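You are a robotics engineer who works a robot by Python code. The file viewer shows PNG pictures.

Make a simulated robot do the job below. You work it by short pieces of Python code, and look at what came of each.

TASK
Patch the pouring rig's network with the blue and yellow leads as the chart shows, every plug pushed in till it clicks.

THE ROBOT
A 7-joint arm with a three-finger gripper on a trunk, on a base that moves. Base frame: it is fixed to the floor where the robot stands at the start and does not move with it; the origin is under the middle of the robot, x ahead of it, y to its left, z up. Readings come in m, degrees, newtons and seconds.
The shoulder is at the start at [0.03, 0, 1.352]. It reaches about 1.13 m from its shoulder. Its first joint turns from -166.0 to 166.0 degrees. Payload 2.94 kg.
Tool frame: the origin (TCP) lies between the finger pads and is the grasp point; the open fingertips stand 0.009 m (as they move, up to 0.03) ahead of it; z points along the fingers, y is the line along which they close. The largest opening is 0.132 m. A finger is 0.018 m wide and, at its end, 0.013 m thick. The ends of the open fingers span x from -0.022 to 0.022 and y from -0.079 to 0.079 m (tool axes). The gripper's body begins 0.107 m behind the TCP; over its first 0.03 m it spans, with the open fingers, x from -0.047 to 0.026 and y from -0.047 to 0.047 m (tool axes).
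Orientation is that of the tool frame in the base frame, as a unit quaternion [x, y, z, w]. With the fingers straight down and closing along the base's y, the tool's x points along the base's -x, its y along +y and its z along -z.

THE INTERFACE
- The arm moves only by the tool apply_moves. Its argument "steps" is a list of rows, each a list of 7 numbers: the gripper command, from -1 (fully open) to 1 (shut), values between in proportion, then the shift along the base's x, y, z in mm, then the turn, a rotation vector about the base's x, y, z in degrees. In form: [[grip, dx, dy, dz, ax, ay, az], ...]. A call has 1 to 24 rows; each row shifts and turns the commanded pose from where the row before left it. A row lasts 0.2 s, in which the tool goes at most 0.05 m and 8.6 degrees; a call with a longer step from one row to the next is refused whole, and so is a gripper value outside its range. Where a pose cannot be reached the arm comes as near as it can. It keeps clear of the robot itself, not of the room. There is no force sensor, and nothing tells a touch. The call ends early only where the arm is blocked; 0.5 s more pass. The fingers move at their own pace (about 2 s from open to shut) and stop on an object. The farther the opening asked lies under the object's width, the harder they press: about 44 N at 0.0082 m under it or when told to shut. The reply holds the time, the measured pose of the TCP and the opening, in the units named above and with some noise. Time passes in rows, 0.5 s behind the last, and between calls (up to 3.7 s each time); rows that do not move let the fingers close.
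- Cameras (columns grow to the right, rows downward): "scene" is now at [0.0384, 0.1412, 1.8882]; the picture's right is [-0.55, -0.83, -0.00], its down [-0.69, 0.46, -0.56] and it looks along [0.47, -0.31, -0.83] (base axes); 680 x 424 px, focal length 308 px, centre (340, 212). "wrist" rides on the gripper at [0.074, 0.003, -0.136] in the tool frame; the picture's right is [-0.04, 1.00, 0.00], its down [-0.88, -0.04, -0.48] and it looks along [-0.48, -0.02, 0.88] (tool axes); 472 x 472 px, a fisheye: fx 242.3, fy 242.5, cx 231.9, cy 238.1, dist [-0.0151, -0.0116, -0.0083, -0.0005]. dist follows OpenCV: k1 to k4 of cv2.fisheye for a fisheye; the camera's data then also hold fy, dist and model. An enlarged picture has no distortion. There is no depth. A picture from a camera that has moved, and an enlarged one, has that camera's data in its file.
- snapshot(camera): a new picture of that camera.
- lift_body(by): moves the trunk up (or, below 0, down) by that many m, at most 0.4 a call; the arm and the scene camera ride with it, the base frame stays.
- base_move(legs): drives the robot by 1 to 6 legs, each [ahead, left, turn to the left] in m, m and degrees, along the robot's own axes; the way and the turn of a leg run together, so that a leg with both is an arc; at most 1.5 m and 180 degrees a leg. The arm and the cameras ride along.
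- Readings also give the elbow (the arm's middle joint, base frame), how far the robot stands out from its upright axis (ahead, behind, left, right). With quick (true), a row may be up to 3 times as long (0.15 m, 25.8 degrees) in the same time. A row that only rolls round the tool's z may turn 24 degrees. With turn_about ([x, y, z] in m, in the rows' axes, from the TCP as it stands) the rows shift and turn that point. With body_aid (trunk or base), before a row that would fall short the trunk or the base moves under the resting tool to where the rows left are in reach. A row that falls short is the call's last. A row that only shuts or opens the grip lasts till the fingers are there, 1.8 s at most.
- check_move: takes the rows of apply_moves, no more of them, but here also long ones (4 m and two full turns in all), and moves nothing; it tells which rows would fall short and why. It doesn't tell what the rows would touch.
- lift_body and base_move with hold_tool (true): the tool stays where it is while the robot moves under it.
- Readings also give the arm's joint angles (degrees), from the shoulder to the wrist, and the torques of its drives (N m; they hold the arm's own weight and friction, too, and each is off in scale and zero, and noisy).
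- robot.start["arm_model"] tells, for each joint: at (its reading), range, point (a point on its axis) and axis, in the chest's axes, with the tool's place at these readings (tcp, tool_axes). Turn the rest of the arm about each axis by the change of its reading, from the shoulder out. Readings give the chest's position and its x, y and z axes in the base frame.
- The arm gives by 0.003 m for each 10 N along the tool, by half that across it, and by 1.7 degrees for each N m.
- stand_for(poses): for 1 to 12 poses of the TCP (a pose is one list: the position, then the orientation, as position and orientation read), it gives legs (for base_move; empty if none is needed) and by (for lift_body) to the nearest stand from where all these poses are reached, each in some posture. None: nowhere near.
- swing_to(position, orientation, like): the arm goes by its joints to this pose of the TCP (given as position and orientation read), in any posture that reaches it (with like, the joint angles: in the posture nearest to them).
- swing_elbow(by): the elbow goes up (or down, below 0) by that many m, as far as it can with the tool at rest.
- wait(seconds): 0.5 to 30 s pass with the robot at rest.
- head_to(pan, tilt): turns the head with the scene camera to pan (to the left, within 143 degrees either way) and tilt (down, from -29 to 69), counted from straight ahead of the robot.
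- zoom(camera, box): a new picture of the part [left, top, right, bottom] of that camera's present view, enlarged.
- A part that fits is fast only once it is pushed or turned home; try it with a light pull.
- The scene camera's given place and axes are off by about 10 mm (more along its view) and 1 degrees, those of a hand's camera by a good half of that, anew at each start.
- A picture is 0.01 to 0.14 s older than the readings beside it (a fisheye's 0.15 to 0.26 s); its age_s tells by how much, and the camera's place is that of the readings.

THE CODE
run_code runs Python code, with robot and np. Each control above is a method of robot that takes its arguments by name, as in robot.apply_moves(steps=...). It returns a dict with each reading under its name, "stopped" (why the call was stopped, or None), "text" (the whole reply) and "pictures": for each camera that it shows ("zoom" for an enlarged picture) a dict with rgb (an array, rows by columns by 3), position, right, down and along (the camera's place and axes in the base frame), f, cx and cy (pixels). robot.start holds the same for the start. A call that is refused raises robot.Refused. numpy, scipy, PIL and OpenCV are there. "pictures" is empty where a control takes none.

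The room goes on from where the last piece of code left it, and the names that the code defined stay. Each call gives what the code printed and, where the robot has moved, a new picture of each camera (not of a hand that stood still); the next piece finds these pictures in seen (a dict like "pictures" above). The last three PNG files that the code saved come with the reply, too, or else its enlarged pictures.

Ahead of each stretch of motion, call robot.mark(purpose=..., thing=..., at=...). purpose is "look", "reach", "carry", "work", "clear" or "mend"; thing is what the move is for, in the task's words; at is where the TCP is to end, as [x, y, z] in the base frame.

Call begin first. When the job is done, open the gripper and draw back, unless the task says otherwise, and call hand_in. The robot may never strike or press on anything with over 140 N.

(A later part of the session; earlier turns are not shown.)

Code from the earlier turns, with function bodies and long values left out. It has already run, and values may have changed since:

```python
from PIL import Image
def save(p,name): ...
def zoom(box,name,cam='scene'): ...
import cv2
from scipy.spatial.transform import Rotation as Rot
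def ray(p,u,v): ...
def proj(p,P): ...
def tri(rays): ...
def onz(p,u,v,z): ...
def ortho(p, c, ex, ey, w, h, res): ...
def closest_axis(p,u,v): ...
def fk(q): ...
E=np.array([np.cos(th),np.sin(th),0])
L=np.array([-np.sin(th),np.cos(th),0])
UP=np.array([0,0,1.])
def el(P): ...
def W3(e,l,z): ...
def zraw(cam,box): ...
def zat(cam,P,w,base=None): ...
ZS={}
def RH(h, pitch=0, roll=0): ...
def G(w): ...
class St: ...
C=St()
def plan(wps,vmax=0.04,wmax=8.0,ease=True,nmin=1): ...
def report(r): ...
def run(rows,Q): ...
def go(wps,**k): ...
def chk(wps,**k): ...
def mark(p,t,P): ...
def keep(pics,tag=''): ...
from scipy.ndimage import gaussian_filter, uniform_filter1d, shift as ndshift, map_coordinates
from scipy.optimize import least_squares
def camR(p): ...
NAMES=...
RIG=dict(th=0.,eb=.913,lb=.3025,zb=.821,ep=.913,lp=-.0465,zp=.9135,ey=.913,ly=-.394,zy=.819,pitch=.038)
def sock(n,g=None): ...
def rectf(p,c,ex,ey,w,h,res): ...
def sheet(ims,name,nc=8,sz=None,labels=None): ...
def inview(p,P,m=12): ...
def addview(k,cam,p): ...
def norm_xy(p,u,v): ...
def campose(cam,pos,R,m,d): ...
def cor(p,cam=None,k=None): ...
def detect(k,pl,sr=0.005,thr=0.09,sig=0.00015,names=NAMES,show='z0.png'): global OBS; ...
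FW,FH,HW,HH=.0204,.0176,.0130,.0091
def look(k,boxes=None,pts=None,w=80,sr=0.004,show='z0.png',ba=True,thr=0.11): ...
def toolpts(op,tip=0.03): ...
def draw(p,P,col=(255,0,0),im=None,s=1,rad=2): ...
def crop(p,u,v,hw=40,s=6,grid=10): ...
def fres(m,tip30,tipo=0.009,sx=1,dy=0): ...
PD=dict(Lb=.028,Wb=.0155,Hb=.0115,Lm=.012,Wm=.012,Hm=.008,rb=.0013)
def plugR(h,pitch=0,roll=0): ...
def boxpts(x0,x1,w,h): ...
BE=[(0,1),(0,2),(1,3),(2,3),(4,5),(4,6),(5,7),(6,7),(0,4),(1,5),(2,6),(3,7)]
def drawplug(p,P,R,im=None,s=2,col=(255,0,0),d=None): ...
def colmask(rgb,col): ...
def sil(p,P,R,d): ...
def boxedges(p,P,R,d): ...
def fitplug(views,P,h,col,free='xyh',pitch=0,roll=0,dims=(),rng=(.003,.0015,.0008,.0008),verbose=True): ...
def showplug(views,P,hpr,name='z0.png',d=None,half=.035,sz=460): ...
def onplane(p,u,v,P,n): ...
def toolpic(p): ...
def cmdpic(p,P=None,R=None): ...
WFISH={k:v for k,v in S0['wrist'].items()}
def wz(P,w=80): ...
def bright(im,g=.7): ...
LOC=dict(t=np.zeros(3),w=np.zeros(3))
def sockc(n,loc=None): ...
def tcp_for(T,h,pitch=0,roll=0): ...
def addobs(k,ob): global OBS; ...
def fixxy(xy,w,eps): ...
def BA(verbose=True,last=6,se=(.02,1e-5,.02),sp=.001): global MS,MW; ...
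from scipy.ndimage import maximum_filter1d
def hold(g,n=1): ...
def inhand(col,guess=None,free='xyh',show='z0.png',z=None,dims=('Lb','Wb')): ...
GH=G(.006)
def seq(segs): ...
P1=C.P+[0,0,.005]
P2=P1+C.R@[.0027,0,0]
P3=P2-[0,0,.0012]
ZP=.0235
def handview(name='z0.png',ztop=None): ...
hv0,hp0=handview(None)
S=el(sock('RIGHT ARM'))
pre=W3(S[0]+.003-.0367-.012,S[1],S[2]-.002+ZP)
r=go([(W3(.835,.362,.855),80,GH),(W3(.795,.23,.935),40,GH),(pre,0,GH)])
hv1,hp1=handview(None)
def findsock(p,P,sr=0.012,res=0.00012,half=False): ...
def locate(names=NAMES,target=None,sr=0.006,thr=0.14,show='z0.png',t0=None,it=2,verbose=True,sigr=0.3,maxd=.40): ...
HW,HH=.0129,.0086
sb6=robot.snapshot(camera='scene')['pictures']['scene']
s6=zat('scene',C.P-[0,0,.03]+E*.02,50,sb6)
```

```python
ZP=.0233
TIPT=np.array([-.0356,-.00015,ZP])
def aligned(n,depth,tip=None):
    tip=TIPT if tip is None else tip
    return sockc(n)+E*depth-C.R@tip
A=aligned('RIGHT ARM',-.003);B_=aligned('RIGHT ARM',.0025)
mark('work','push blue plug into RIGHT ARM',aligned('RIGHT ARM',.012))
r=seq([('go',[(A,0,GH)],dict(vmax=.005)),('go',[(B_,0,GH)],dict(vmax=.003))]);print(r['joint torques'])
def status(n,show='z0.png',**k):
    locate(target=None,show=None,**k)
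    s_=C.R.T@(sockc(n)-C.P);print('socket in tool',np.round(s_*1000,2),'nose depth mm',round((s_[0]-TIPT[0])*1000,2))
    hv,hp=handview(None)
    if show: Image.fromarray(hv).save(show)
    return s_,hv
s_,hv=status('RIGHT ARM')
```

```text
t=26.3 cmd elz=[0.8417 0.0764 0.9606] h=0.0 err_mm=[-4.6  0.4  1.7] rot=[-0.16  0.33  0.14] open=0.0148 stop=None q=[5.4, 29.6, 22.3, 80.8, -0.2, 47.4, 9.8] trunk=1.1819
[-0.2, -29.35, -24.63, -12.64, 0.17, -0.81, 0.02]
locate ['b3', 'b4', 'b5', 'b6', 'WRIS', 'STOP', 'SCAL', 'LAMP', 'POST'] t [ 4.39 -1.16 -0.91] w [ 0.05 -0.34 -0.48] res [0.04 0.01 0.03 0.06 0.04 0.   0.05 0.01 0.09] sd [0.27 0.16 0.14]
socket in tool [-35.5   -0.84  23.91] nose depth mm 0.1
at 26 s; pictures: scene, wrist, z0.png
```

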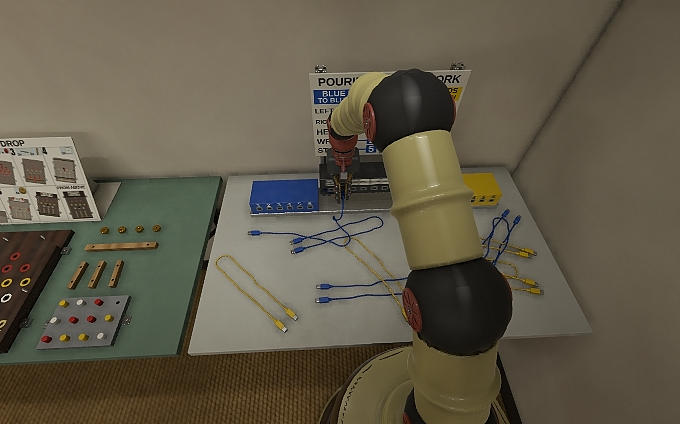

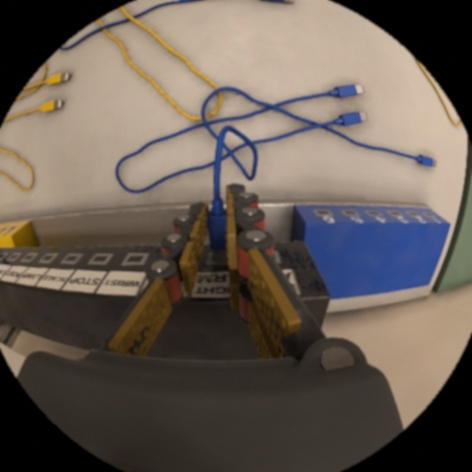

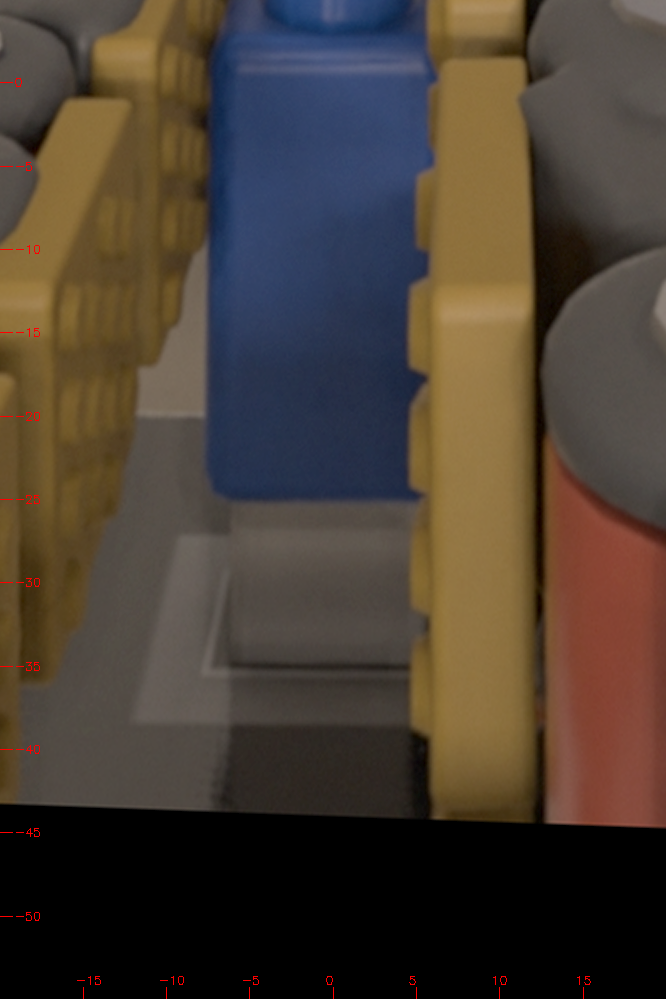

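```python
r=go([(C.P-E*.003-L*.0008,0,GH)]);print(r['joint torques'])
s_,hv=status('RIGHT ARM')
```

```text
t=27.5 cmd elz=[0.8387 0.0756 0.9606] h=0.0 err_mm=[-4.9  1.3 -0.7] rot=[-0.14  0.21  0.27] open=0.0148 stop=None q=[5.4, 29.0, 22.6, 81.5, -0.1, 46.8, 9.6] trunk=1.1824
[0.26, -29.47, -24.08, -10.96, 0.09, 0.18, 0.02]
locate ['b3', 'b4', 'b5', 'b6', 'WRIS', 'STOP', 'SCAL', 'LAMP', 'POST'] t [ 2.51 -1.54 -0.77] w [-0.02 -0.11 -0.57] res [0.05 0.03 0.02 0.03 0.04 0.03 0.07 0.02 0.11] sd [0.24 0.17 0.14]
socket in tool [-36.54  -0.52  23.89] nose depth mm -0.94
at 27 s; pictures: scene, wrist, z0.png
```

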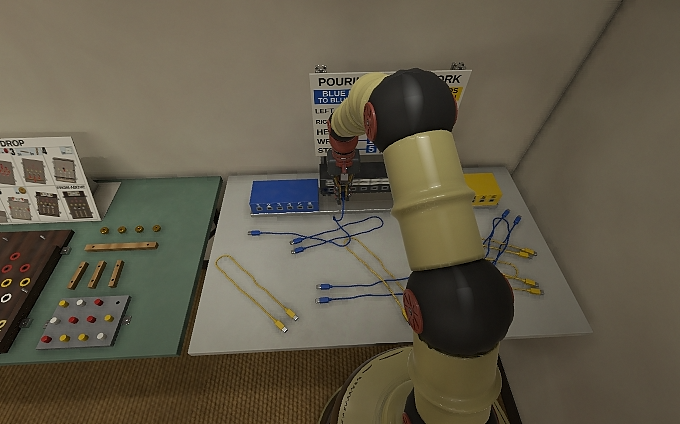

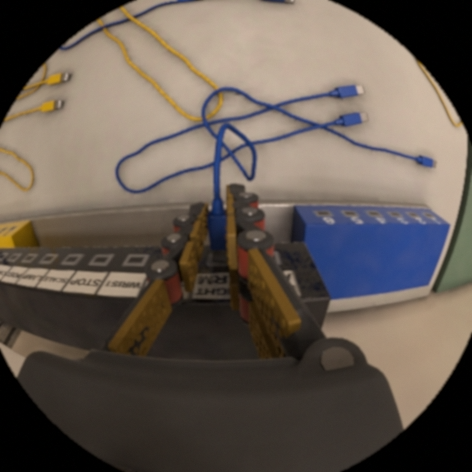

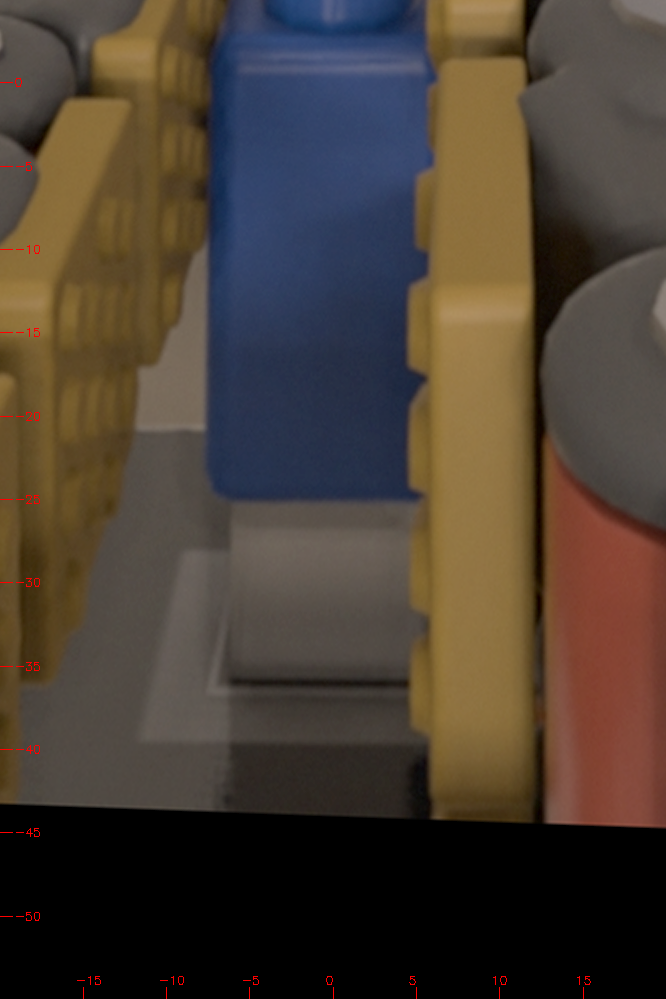

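```python
P1=C.P-L*.0005;P2=P1+E*.004
r=seq([('go',[(P1,0,GH)]),('go',[(P2,0,GH)],dict(vmax=.002))]);print(r['joint torques'])
s_,hv=status('RIGHT ARM')
```

```text
t=28.5 cmd elz=[0.8427 0.0751 0.9606] h=0.0 err_mm=[-5.   1.7 -0.2] rot=[-0.14  0.21  0.14] open=0.0148 stop=None q=[5.5, 29.5, 22.3, 80.9, -0.1, 47.3, 9.6] trunk=1.1818
[0.12, -29.43, -23.98, -11.99, 0.05, -0.71, -0.01]
locate ['b6', 'WRIS', 'STOP', 'SCAL', 'LAMP', 'POST'] t [ 5.01 -1.86 -0.93] w [-0.04 -0.32 -0.6 ] res [0.04 0.05 0.04 0.02 0.06 0.07] sd [0.29 0.17 0.17]
socket in tool [-35.13  -0.32  23.95] nose depth mm 0.47
at 28 s; pictures: scene, wrist, z0.png
```

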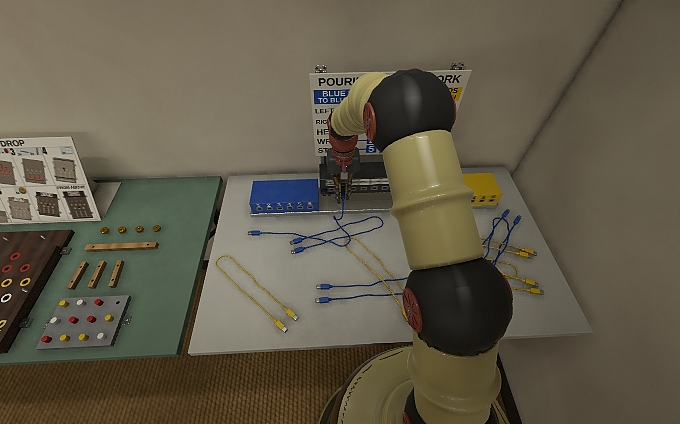

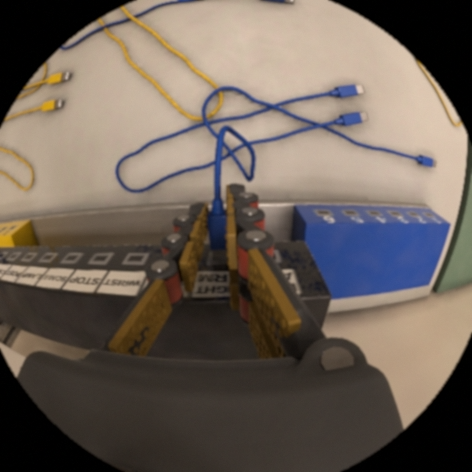

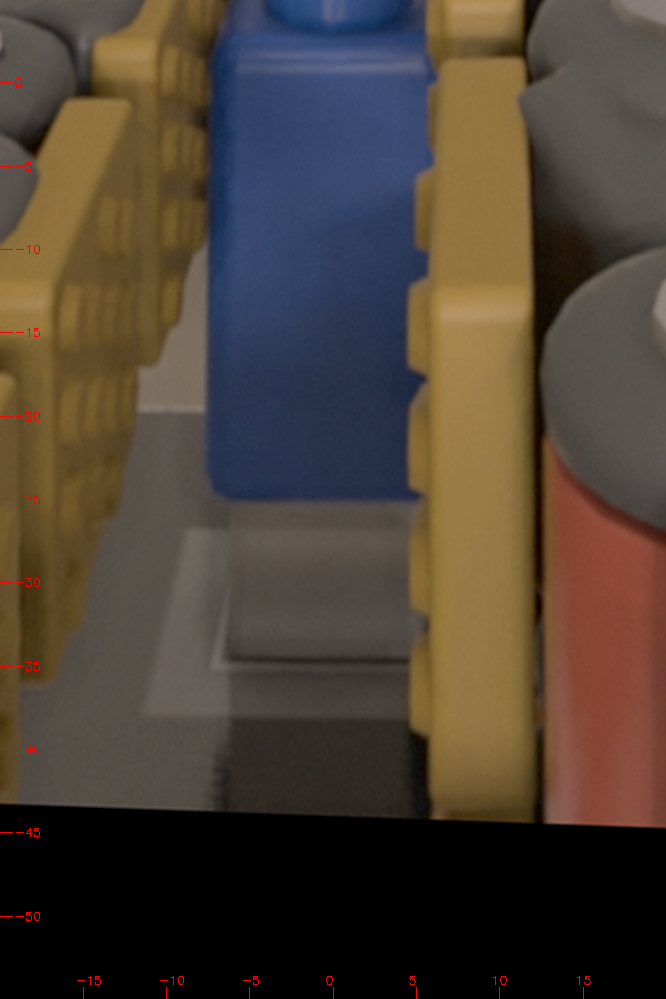

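```python
r=go([(C.P+E*.004,0,GH)],vmax=.002);print(r['joint torques'])
s_,hv=status('RIGHT ARM')
```

```text
t=29.3 cmd elz=[0.8467 0.0751 0.9606] h=0.0 err_mm=[-6.5  1.1  0.8] rot=[-0.16  0.33  0.27] open=0.0148 stop=None q=[5.6, 30.0, 22.1, 80.3, -0.1, 47.6, 9.4] trunk=1.1818
[1.62, -29.4, -24.37, -12.54, -0.22, -0.97, 0.04]
locate ['b3', 'b4', 'b5', 'b6', 'WRIS', 'STOP', 'SCAL', 'LAMP', 'POST'] t [ 5.64 -1.92 -0.86] w [ 0.01 -0.31 -0.58] res [0.1  0.08 0.05 0.04 0.06 0.06 0.02 0.03 0.12] sd [0.27 0.16 0.13]
socket in tool [-31.75  -0.32  23.9 ] nose depth mm 3.85
at 29 s; pictures: scene, wrist, z0.png
```

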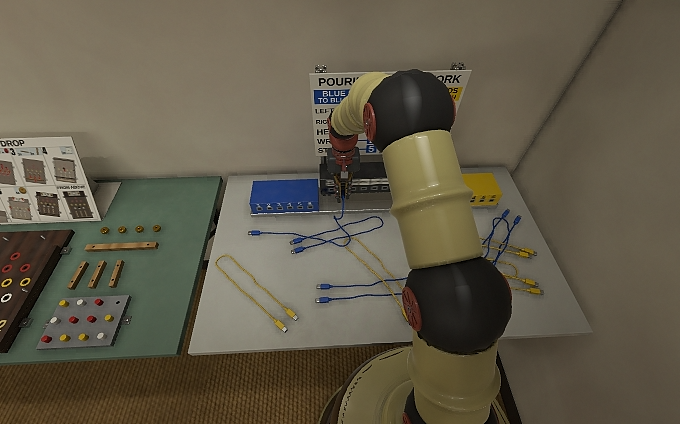

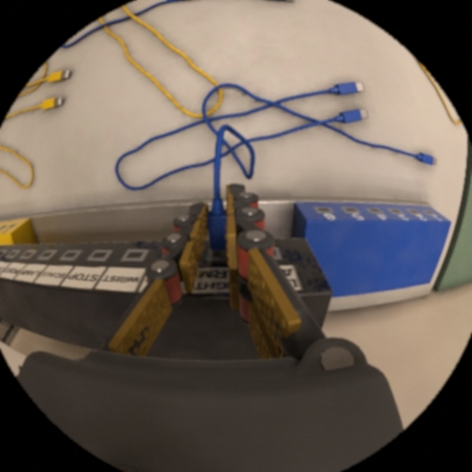

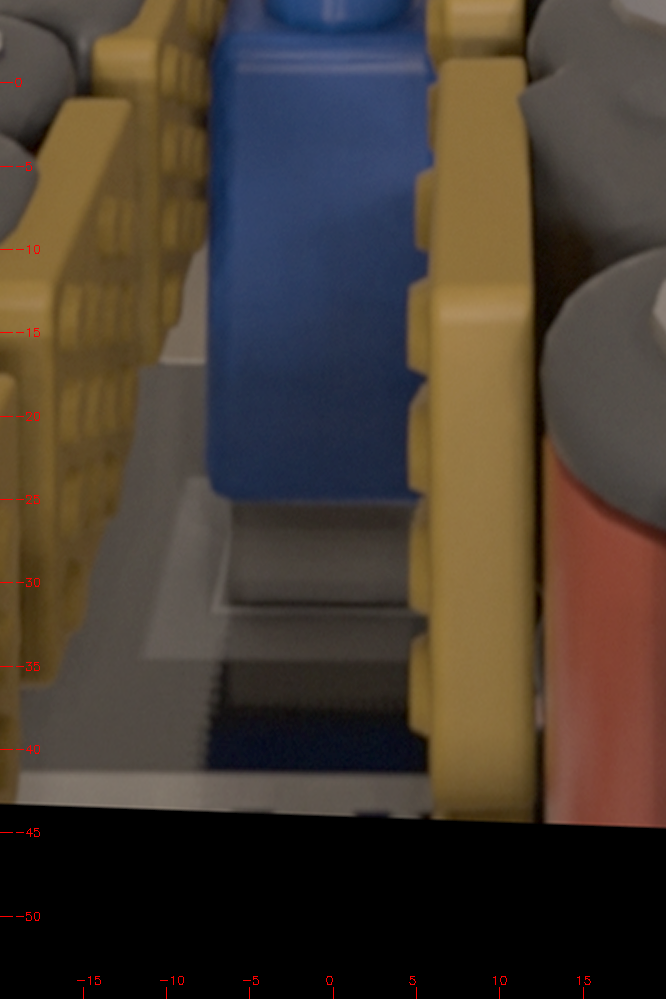

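```python
r=go([(C.P+E*.010,0,GH)],vmax=.004);print(r['joint torques'])
s_,hv=status('RIGHT ARM')
```

```text
t=30.3 cmd elz=[0.8567 0.0751 0.9606] h=0.0 err_mm=[-9.1  0.2  1.6] rot=[-0.22  0.78  0.25] open=0.0148 stop=None q=[5.7, 31.5, 21.5, 78.5, -0.1, 49.1, 9.3] trunk=1.1825
[0.16, -30.29, -26.83, -15.8, -0.13, -3.14, 0.02]
no sockets found
socket in tool [-21.75  -0.21  23.95] nose depth mm 13.85
at 30 s; pictures: scene, wrist, z0.png
```

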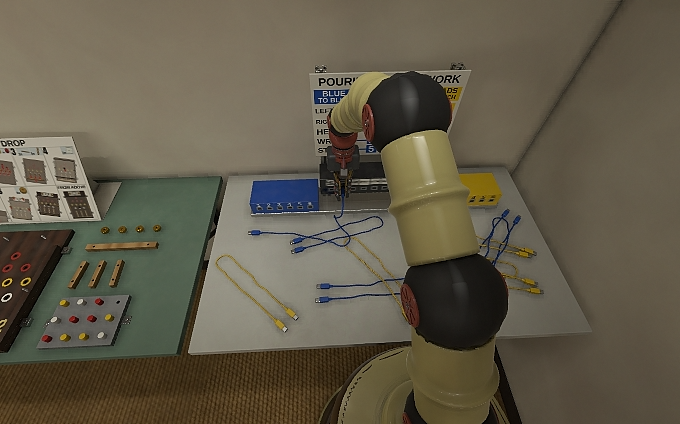

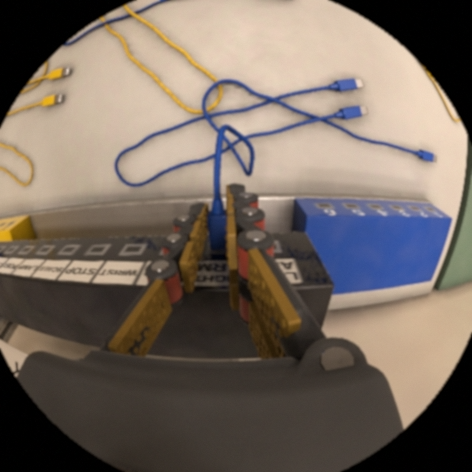

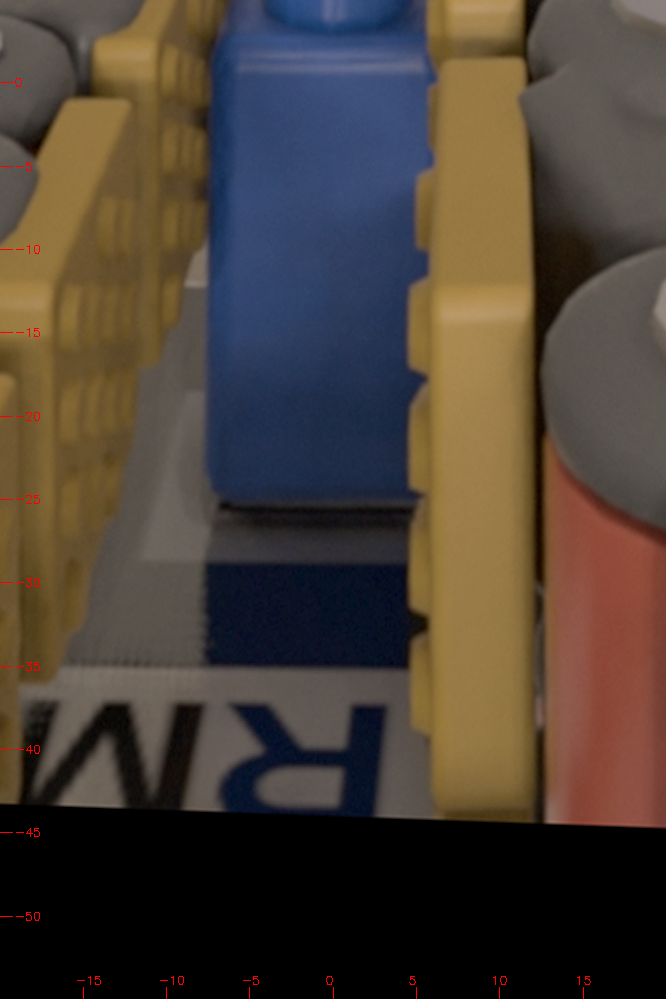

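```python
r=go([(C.P+E*.006,0,GH)],vmax=.003);print(r['joint torques'])
LOC['t']=W3(.0125,-.002,-.001);LOC['w']=L*np.radians(-1)
s_,hv=status('RIGHT ARM',sr=.012,it=3,sigr=1)
```

```text
t=30.9 cmd elz=[0.8627 0.0751 0.9606] h=0.0 err_mm=[-14.7   0.8   1.2] rot=[-0.31  1.46  0.14] open=0.0153 stop=None q=[5.7, 32.8, 21.0, 77.2, 0.0, 50.5, 9.3] trunk=1.1819
[2.44, -31.55, -30.28, -21.23, -0.48, -7.12, 0.06]
locate ['b4', 'b5', 'b6', 'WRIS', 'STOP', 'SCAL', 'LAMP', 'POST'] t [14.15 -2.39 -0.61] w [ 0.17 -1.36 -0.55] res [0.04 0.05 0.02 0.02 0.02 0.06 0.02 0.07] sd [0.29 0.16 0.1 ]
socket in tool [-24.68  -0.55  23.55] nose depth mm 10.92
at 31 s; pictures: scene, wrist, z0.png
```

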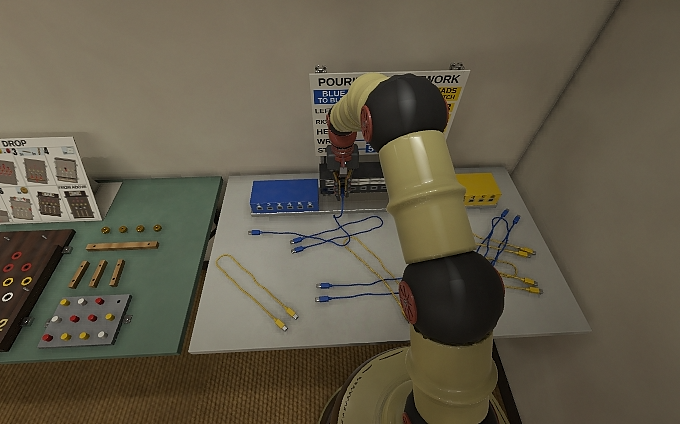

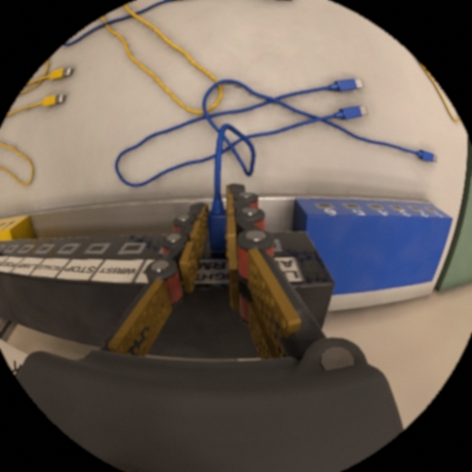

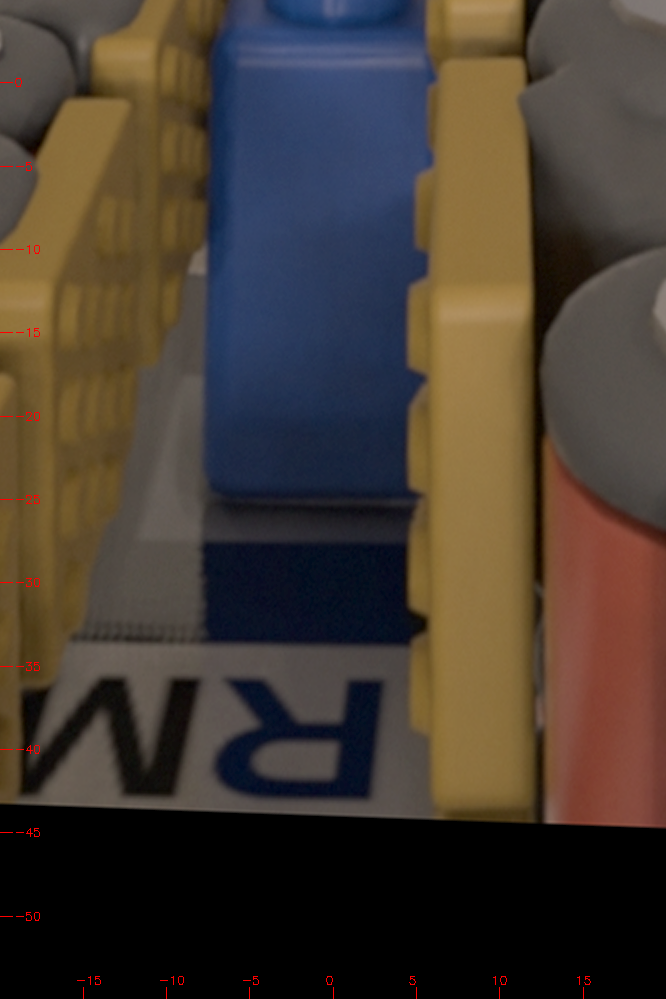

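```python
mark('work','light pull on blue plug in RIGHT ARM',C.P-E*.018)
r=go([(C.P-E*.0185,0,GH)],vmax=.007);print(r['joint torques'])
LOC['t']=W3(-.003,-.002,-.001);LOC['w']=L*np.radians(.3)
s_,hv=status('RIGHT ARM',sr=.014,it=3,sigr=1)
```

```text
t=32.3 cmd elz=[0.8442 0.0751 0.9606] h=0.0 err_mm=[ 2.2  1.5 -1.5] rot=[-0.2  -0.26  0.14] open=0.0153 stop=None q=[5.6, 29.6, 22.3, 80.5, -0.1, 46.9, 9.5] trunk=1.1809
[-0.6, -30.17, -20.8, -6.71, 0.39, 2.62, 0.04]
locate ['b3', 'b4', 'b5', 'b6', 'WRIS', 'STOP', 'SCAL', 'LAMP', 'POST'] t [-3.28 -2.15  0.47] w [-0.07  0.03 -0.54] res [0.11 0.04 0.04 0.02 0.03 0.06 0.03 0.02 0.09] sd [0.28 0.16 0.14]
socket in tool [-25.19  -0.58  22.73] nose depth mm 10.41
at 32 s; pictures: scene, wrist, z0.png
```

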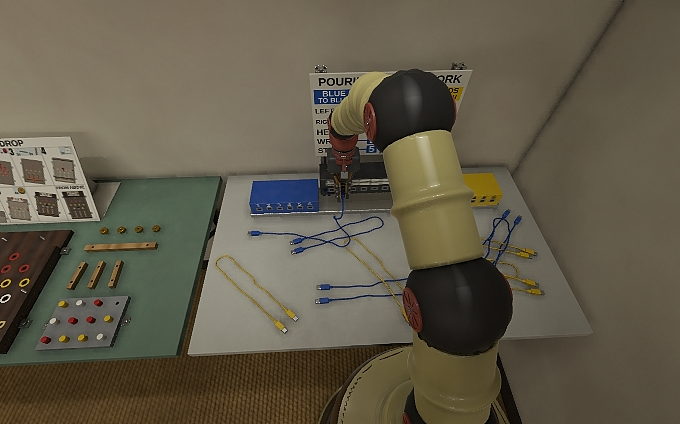

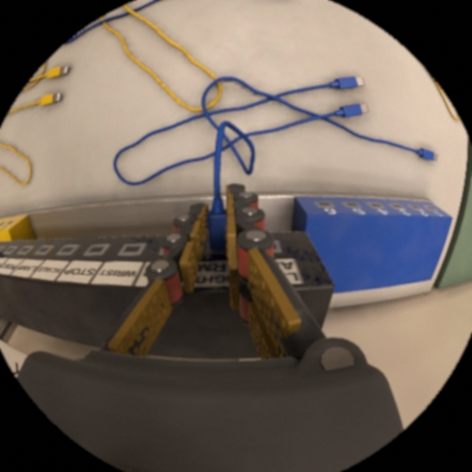

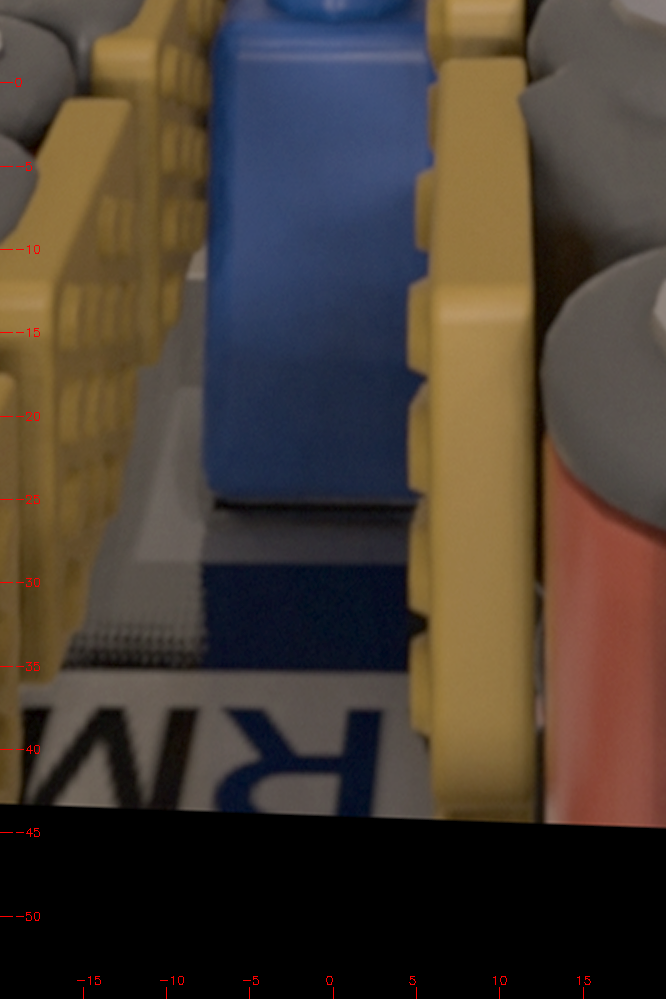

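```python
def about_nose(Pvert,pitch,h=0):
    piv=np.array([-.025,0,ZP]);return Pvert+RH(h)@piv-RH(h,pitch)@piv
Pn=C.P+E*.0055   # neutral
mark('work','push blue plug home in RIGHT ARM',Pn+E*.017)
r=go([(about_nose(Pn+E*.0175,1.8),0,GH,1.8,0)],vmax=.006);print(r['joint torques'])
LOC['t']=W3(.019,-.002,-.001);LOC['w']=L*np.radians(-2)
s_,hv=status('RIGHT ARM',sr=.014,it=3,sigr=2)
sb7=robot.snapshot(camera='scene')['pictures']['scene'];s7=zat('scene',C.P-[0,0,.02]+E*.01,50,sb7);save(s7,'z1.png')
```

```text
t=33.7 cmd elz=[0.8665 0.0751 0.9598] h=0.0 err_mm=[-18.6   1.   -0.8] rot=[-0.24  1.88  0.02] open=0.0153 stop=None q=[5.8, 32.2, 21.5, 77.8, 0.0, 48.7, 9.3] trunk=1.1828
[4.88, -32.86, -33.63, -26.08, -1.32, -9.32, 0.05]
locate ['b3', 'b4', 'b5', 'b6', 'WRIS', 'STOP', 'SCAL', 'LAMP', 'POST'] t [18.29 -2.39  0.  ] w [-0.17 -2.01 -0.35] res [0.05 0.02 0.07 0.06 0.02 0.01 0.03 0.03 0.08] sd [0.28 0.15 0.08]
socket in tool [-24.56  -0.63  22.95] nose depth mm 11.04
at 34 s; pictures: scene, wrist, z0.png, z1.png
```

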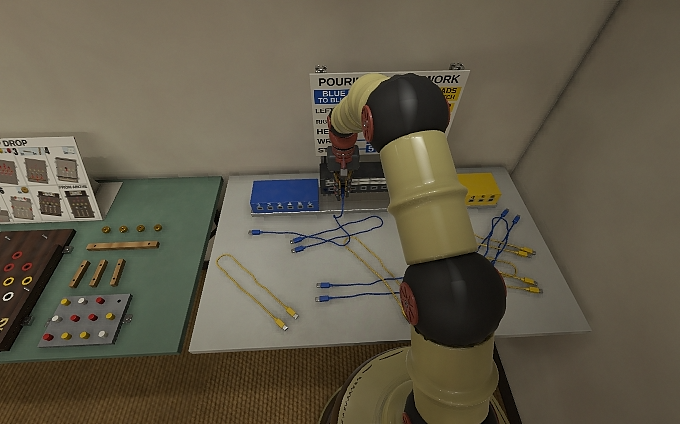

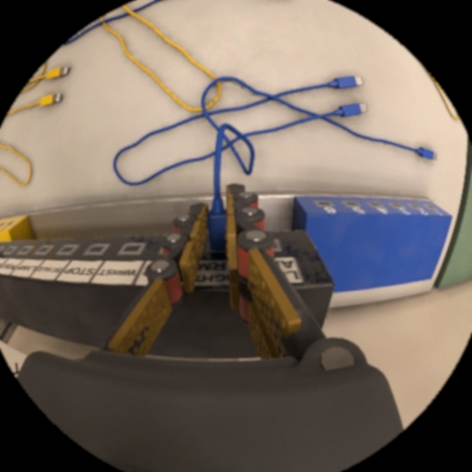

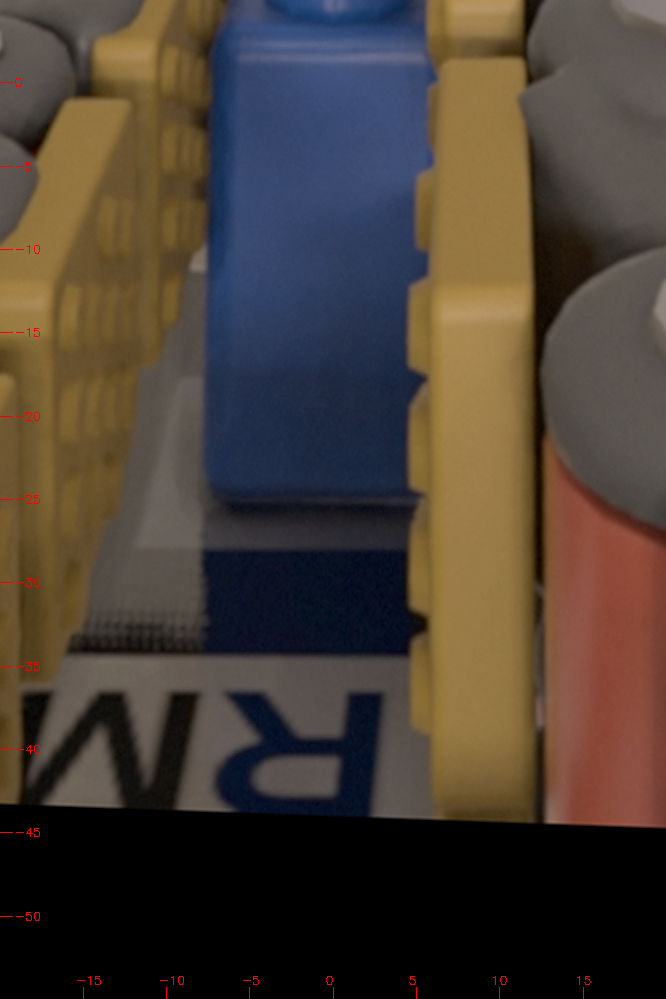

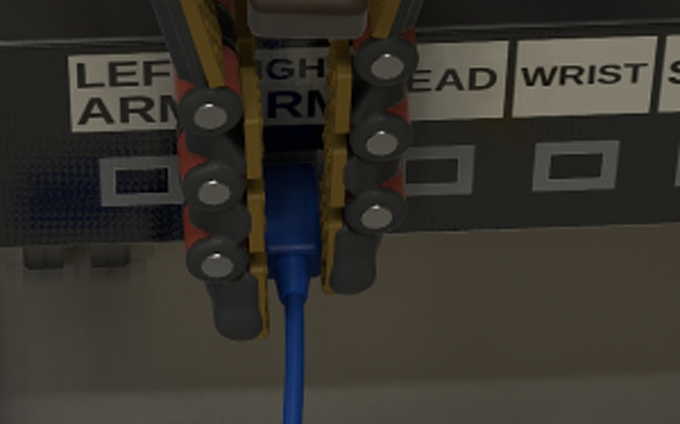

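```python
ZC=.8051   # plug centre height on the table, rig-model space
def worldpic(p):
    """cmd-space picture -> rig-model space, by the last locate"""
    Ri=Rot.from_rotvec(-LOC['w']).as_matrix();q=dict(p)
    q['position']=C.P-LOC['t']+Ri@(p['position']-C.P)
    for k in('right','down','along'): q[k]=Ri@p[k]
    return q
PD.update(Lb=.027,Wb=.0142,Hb=.0122)
def measure(e,l,h,col,z=None,world=True,w=80,free='xyh',rng=(.005,.003,.0015,.0008),pitch=0,roll=0):
    P=W3(e,l,ZC if z is None else z)
    p=wz(P-plugR(h)[:,0]*.01+(LOC['t'] if world else 0),w)
    if world: p=worldpic(p)
    Pq,hq,_=fitplug([p],P,h,col,free=free,rng=rng,pitch=pitch,roll=roll)
    return Pq,hq,showplug([p],Pq,hq,None,sz=400)[0]
def wtop(e,l,w=.36,h=.28,res=.0004,z=None,world=True,name='z0.png',nz=3):
    """top view of the table from the wrist, tiled enlargements"""
    z=ZC if z is None else z;out=None
    for a in np.linspace(-w/3,w/3,nz):
        for b_ in np.linspace(-h/3,h/3,nz):
            p=wz(W3(e+b_,l+a,z)+(LOC['t'] if world else 0),110);p=worldpic(p) if world else p
            im,ok=rectf(p,W3(e,l,z),-L,-E,w,h,res)
            if out is None: out=np.zeros_like(im);fo=np.zeros(ok.shape)
            m=ok&(p['f']>fo);out[m]=im[m];fo[m]=p['f']
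    out=grid(bright(out,.85),e,l,res)
    if name: Image.fromarray(out).save(name)
    return out
def grid(im,e,l,res,step=.05):
    im=np.ascontiguousarray(im);H,Wd=im.shape[:2]
    for ll in np.arange(-1,1,step):
        x=int(round(Wd//2-(ll-l)/res))
        if 0<=x<Wd: cv2.line(im,(x,H-10),(x,H),(255,0,0),1);cv2.putText(im,f'{ll*1000:.0f}',(x-12,H-13),0,.4,(255,0,0),1)
        for ee in np.arange(.3,1,step):
            y=int(round(H//2-(ee-e)/res))
            if 0<=x<Wd and 0<=y<H: cv2.circle(im,(x,y),1,(255,0,0),-1)
    for ee in np.arange(.3,1,step):
        y=int(round(H//2-(ee-e)/res))
        if 0<=y<H: cv2.line(im,(0,y),(10,y),(255,0,0),1);cv2.putText(im,f'{ee*1000:.0f}',(12,y+4),0,.4,(255,0,0),1)
    return im
wtop(.76,.2,w=.5,h=.25,res=.0005)
PB1,hB1,im1=measure(.7595,.252,106.5,'b');PB2,hB2,im2=measure(.723,.246,107,'b');sheet([im1,im2],'z1.png')
```

```text
plug elz [756.6 249.8 805.1] h,p,r [108.4   0.    0. ] {} n [108] inl 102
plug elz [720.2 243.5 805.1] h,p,r [107.   0.   0.] {} n [107] inl 98
at 34 s; pictures: z0.png, z1.png
```

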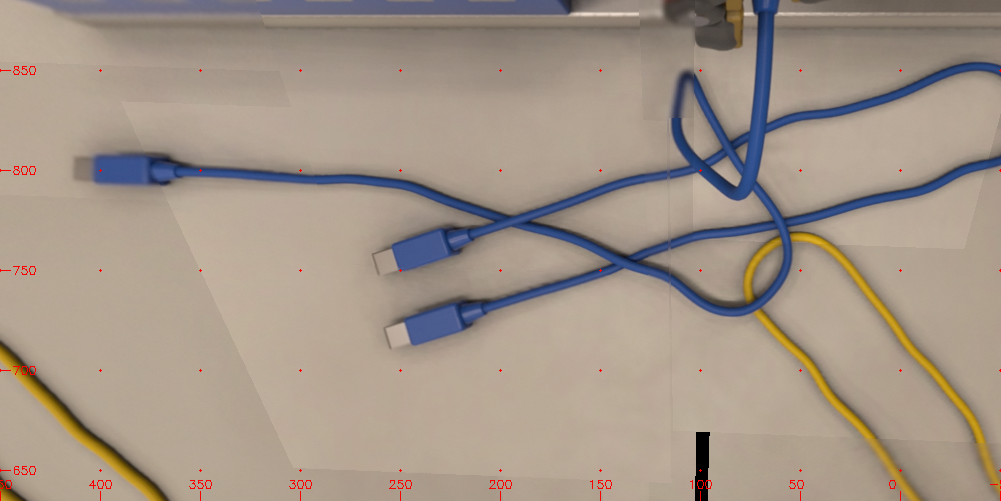

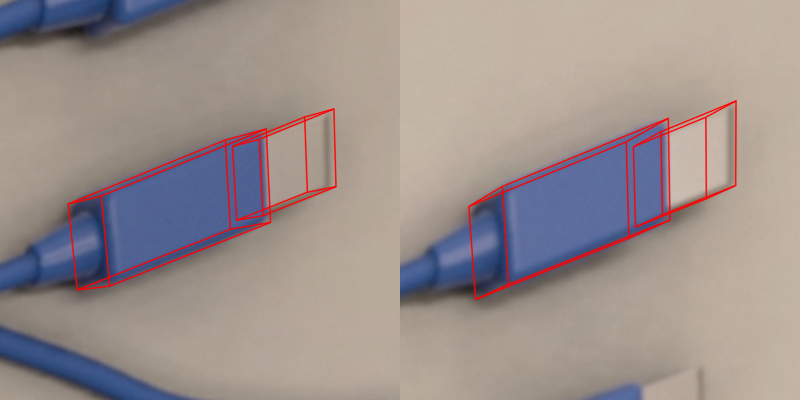

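```python
BACK=.024
OPEN=G(.021)
def hover_pose(Pw,h,t,tips=.018):
    P=Pw+t-plugR(h)[:,0]*BACK;P[2]=ZC+t[2]+ZP+tips;return P
Pn=W3(.8505,.0751,.9606)
mark('clear','blue plug in RIGHT ARM',Pn+W3(-.015,0,.03))
r=seq([('go',[(Pn,0,GH)],dict(vmax=.009)),('grip',OPEN)])
hv=hover_pose(PB1,108,W3(.003,-.001,-.001))
mark('reach','second blue lead, first plug',hv)
r=go([(Pn+W3(-.008,0,.022),0,OPEN),(W3(.805,.125,.99),30,OPEN),(W3(.772,.21,.92),88,OPEN),(hv,108,OPEN)])
ob=locate(t0=W3(.003,-.001,-.001),sr=.008,it=3,show=None)
Pq,hq,im=measure(*el(PB1)[:2],108,'b')
sb8=robot.snapshot(camera='scene')['pictures']['scene'];s8=zat('scene',C.P+[0,0,.06],110,sb8);save(s8,'z1.png')
sheet([im,bright(wz(Pq+LOC['t']-plugR(108)[:,0]*.02,120)['rgb'])],'z0.png')
```

```text
t=35.5 cmd elz=[0.8505 0.0751 0.9606] h=0.0 err_mm=[-2.5  0.8  0.7] rot=[-0.21 -0.14  0.14] open=0.0209 stop=None q=[5.6, 30.4, 22.1, 79.6, -0.2, 47.6, 9.7] trunk=1.1821
t=39.4 cmd elz=[0.767  0.226  0.8454] h=108.0 err_mm=[-1.8  0.6  1. ] rot=[-0.05  0.16 -0.21] open=0.0209 stop=None q=[-9.5, 34.4, 28.7, 81.7, 0.2, 35.0, -83.5] trunk=1.181
locate ['b1', 'b2', 'b3', 'b4', 'b5', 'b6'] t [ 3.93 -0.33 -0.27] w [ 0.13  0.   -0.29] res [0.02 0.05 0.06 0.   0.03 0.01] sd [0.3  0.14 0.67]
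plug elz [756.7 249.8 805.1] h,p,r [108.5   0.    0. ] {} n [105] inl 94
at 39 s; pictures: scene, wrist, z1.png, z0.png
```

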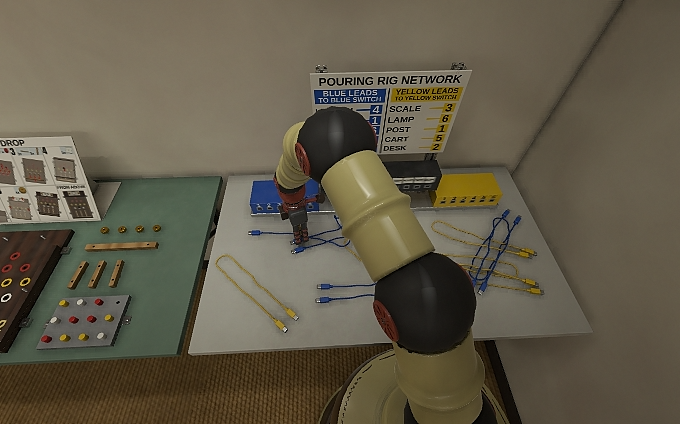

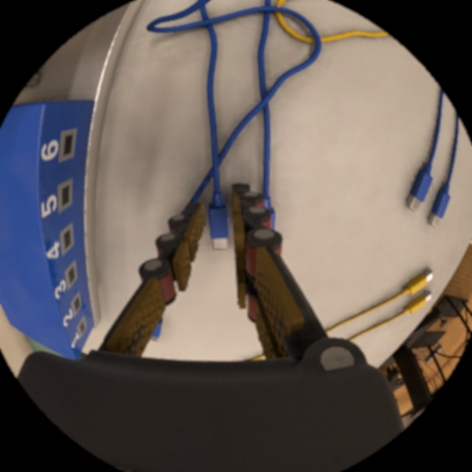

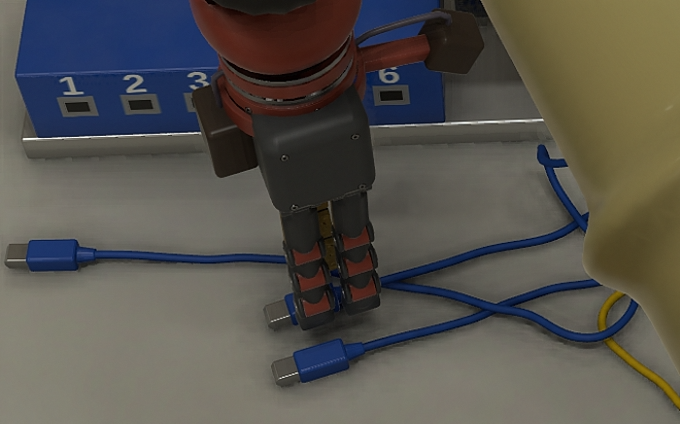

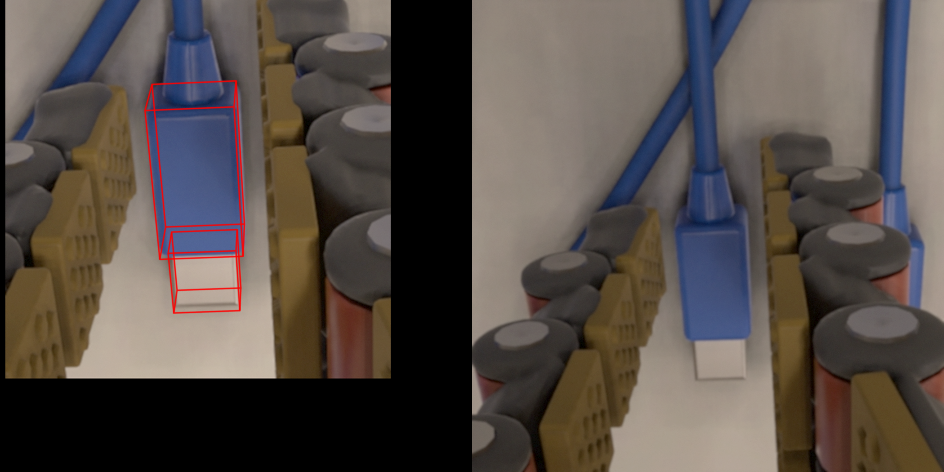

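```python
s8c=cor(s8,k='s3')
Pw=C.P-LOC['t']
def drawbox(p,lo,hi,im,s,col):
    B=np.array([[x,y,z] for x in(lo[0],hi[0]) for y in(lo[1],hi[1]) for z in(lo[2],hi[2])])@C.R.T+Pw
    uv=proj(p,B)*s-.5
    for i,j in BE: cv2.line(im,tuple(uv[i].round().astype(int).tolist()),tuple(uv[j].round().astype(int).tolist()),col,1,cv2.LINE_AA)
    return im
im=cv2.resize(bright(s8['rgb']),None,fx=2,fy=2,interpolation=cv2.INTER_CUBIC)
drawbox(s8c,[-.026,-.047,-.165],[.026,.047,-.107],im,2,(0,255,0));drawbox(s8c,[-.047,-.022,-.165],[-.026,.022,-.115],im,2,(255,255,0));drawbox(s8c,[-.022,.0105,.02],[.022,.0235,.0295],im,2,(0,255,255))
Image.fromarray(im[:720,300:1060]).save('z0.png')
zp=cor(ZS['pl'],k='s1');im=ortho(zp,W3(.8727,.12,.95),-L,-UP,0.12,0.1,0.0002);Image.fromarray(bright(im)).save('z1.png')
```

```text
at 39 s; pictures: z0.png, z1.png
```

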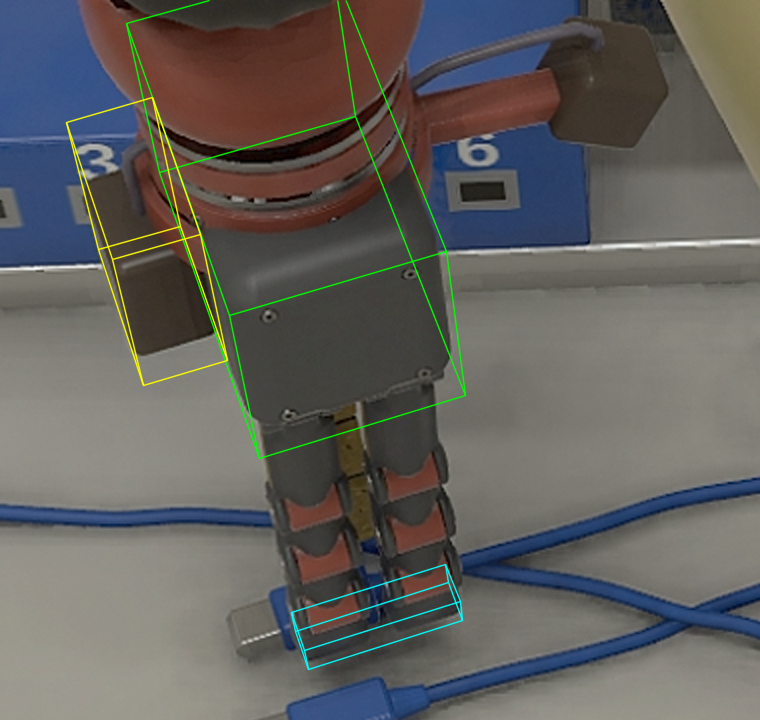

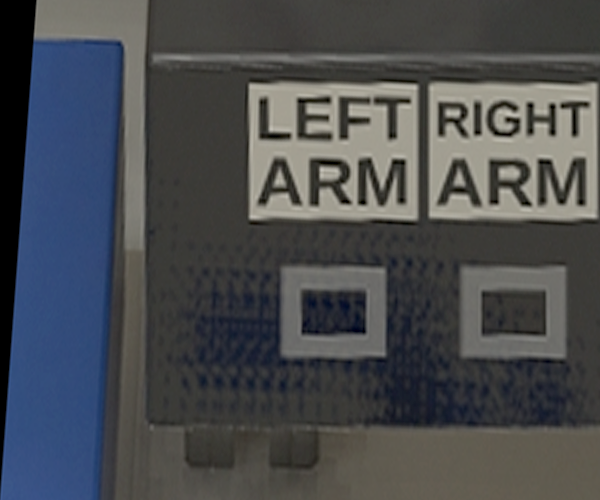

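```python
def world2cmd(P): return P+LOC['t']+np.cross(LOC['w'],P-C.P)
def grasp_pose(Pw,h,tips,back=.025):
    Pc=world2cmd(Pw);P=Pc-plugR(h)[:,0]*back;P[2]=Pc[2]+ZP+tips;return P
hg=hq[0]+np.degrees(LOC['w'][2])
gp=grasp_pose(Pq,hg,.0053)
mark('reach','second blue lead, first plug',gp)
r=seq([('go',[(gp,hg,OPEN)],dict(vmax=.006)),('grip',GH)]);print(r['joint torques'])
ob=locate(sr=.008,it=3,show=None)
zin=(C.R.T@(world2cmd(Pq)-C.P));print('plug in tool',zin*1000)
def handview(name='z0.png',zc=None,res=.00008):
    z=(ZP if zc is None else zc)-.004
    p=toolpic(zraw('wrist',[184,195,264,275]))
    im=bright(ortho(p,[-.017,0,z],[0,1,0],[-1,0,0],0.036,0.056,res))
    H,Wd=im.shape[:2];k_=res*1000
    for k in range(-15,16,5): x=int(Wd/2+k/k_);cv2.line(im,(x,H-12),(x,H),(255,0,0),1);cv2.putText(im,str(k),(x-8,H-15),0,.4,(255,0,0),1)
    for k in range(-10,45,5): y=int(H/2+(k-17)/k_);cv2.line(im,(0,y),(12,y),(255,0,0),1);cv2.putText(im,str(-k),(14,y+4),0,.4,(255,0,0),1)
    if name: Image.fromarray(im).save(name)
    return im,p
def edges(col,zc):
    """held plug: body's thumb-side edge (two stations), front and nose end, in the tool frame"""
    p=toolpic(zraw('wrist',[184,195,264,275]));res=.00005
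    def prof(c,ex,ey,w,h): return rectf(p,c,ex,ey,w,h,res)[0]
    def edge(v,sg):
        g=sg*np.gradient(gaussian_filter(v,2));k=g.argmax();a=max(k-8,0);s_=g[a:k+9];w=np.clip(s_-.5*s_.max(),0,None);return (a+(w*np.arange(len(w))).sum()/w.sum()-len(v)//2)*res
    zt=zc-.0053
    m=colmask(prof([-.025,-.001,zt],[-1,0,0],[0,1,0],.014,.006),col).mean(0);xf=-.025-edge(m,-1)
    ys=[]
    for x in (xf+.004,xf+.010):
        m=colmask(prof([x,-.007,zt],[0,1,0],[-1,0,0],.006,.003),col).mean(0);ys.append(-.007+edge(m,1))
    im=prof([xf-.0118,-.001,zc-.004],[-1,0,0],[0,1,0],.004,.006).astype(float).mean(0)
    g=np.linalg.norm(gaussian_filter(np.log(im+10),(2,0),order=(1,0)),axis=1);xt=xf-.0118-(g[6:-6].argmax()+6-len(g)//2)*res
    im=prof([xf-.007,-.006,zc-.004],[0,1,0],[-1,0,0],.004,.005).astype(float).mean(0)
    g=np.linalg.norm(gaussian_filter(np.log(im+10),(2,0),order=(1,0)),axis=1);ym=-.006+(g[6:-6].argmax()+6-len(g)//2)*res
    print('held: front x %.2f  side y %.2f %.2f  nose end x %.2f nose side y %.2f'%(xf*1000,ys[0]*1000,ys[1]*1000,xt*1000,ym*1000))
    return xf,ys,xt,ym
edges('b',zin[2]);hv,_=handview(zc=zin[2])
```

```text
t=41.3 cmd elz=[0.7685 0.2259 0.8335] h=108.2 err_mm=[-3.   2.2  0. ] rot=[-0.05  0.16  0.24] open=0.0153 stop=None q=[-9.5, 36.5, 27.2, 82.1, 0.1, 34.0, -83.9] trunk=1.181
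[0.35, -31.27, -22.44, -8.94, 0.02, 0.19, 0.09]
locate ['b1', 'b2', 'b3', 'b4', 'b5', 'b6'] t [ 3.04 -1.16 -0.06] w [ 0.29  0.02 -0.59] res [0.02 0.02 0.07 0.04 0.02 0.03] sd [0.31 0.13 0.66]
plug in tool [-24.5681   0.9568  28.3209]
held: front x -24.43  side y -7.39 -7.36  nose end x -35.38 nose side y -5.60
at 41 s; pictures: scene, wrist, z0.png
```

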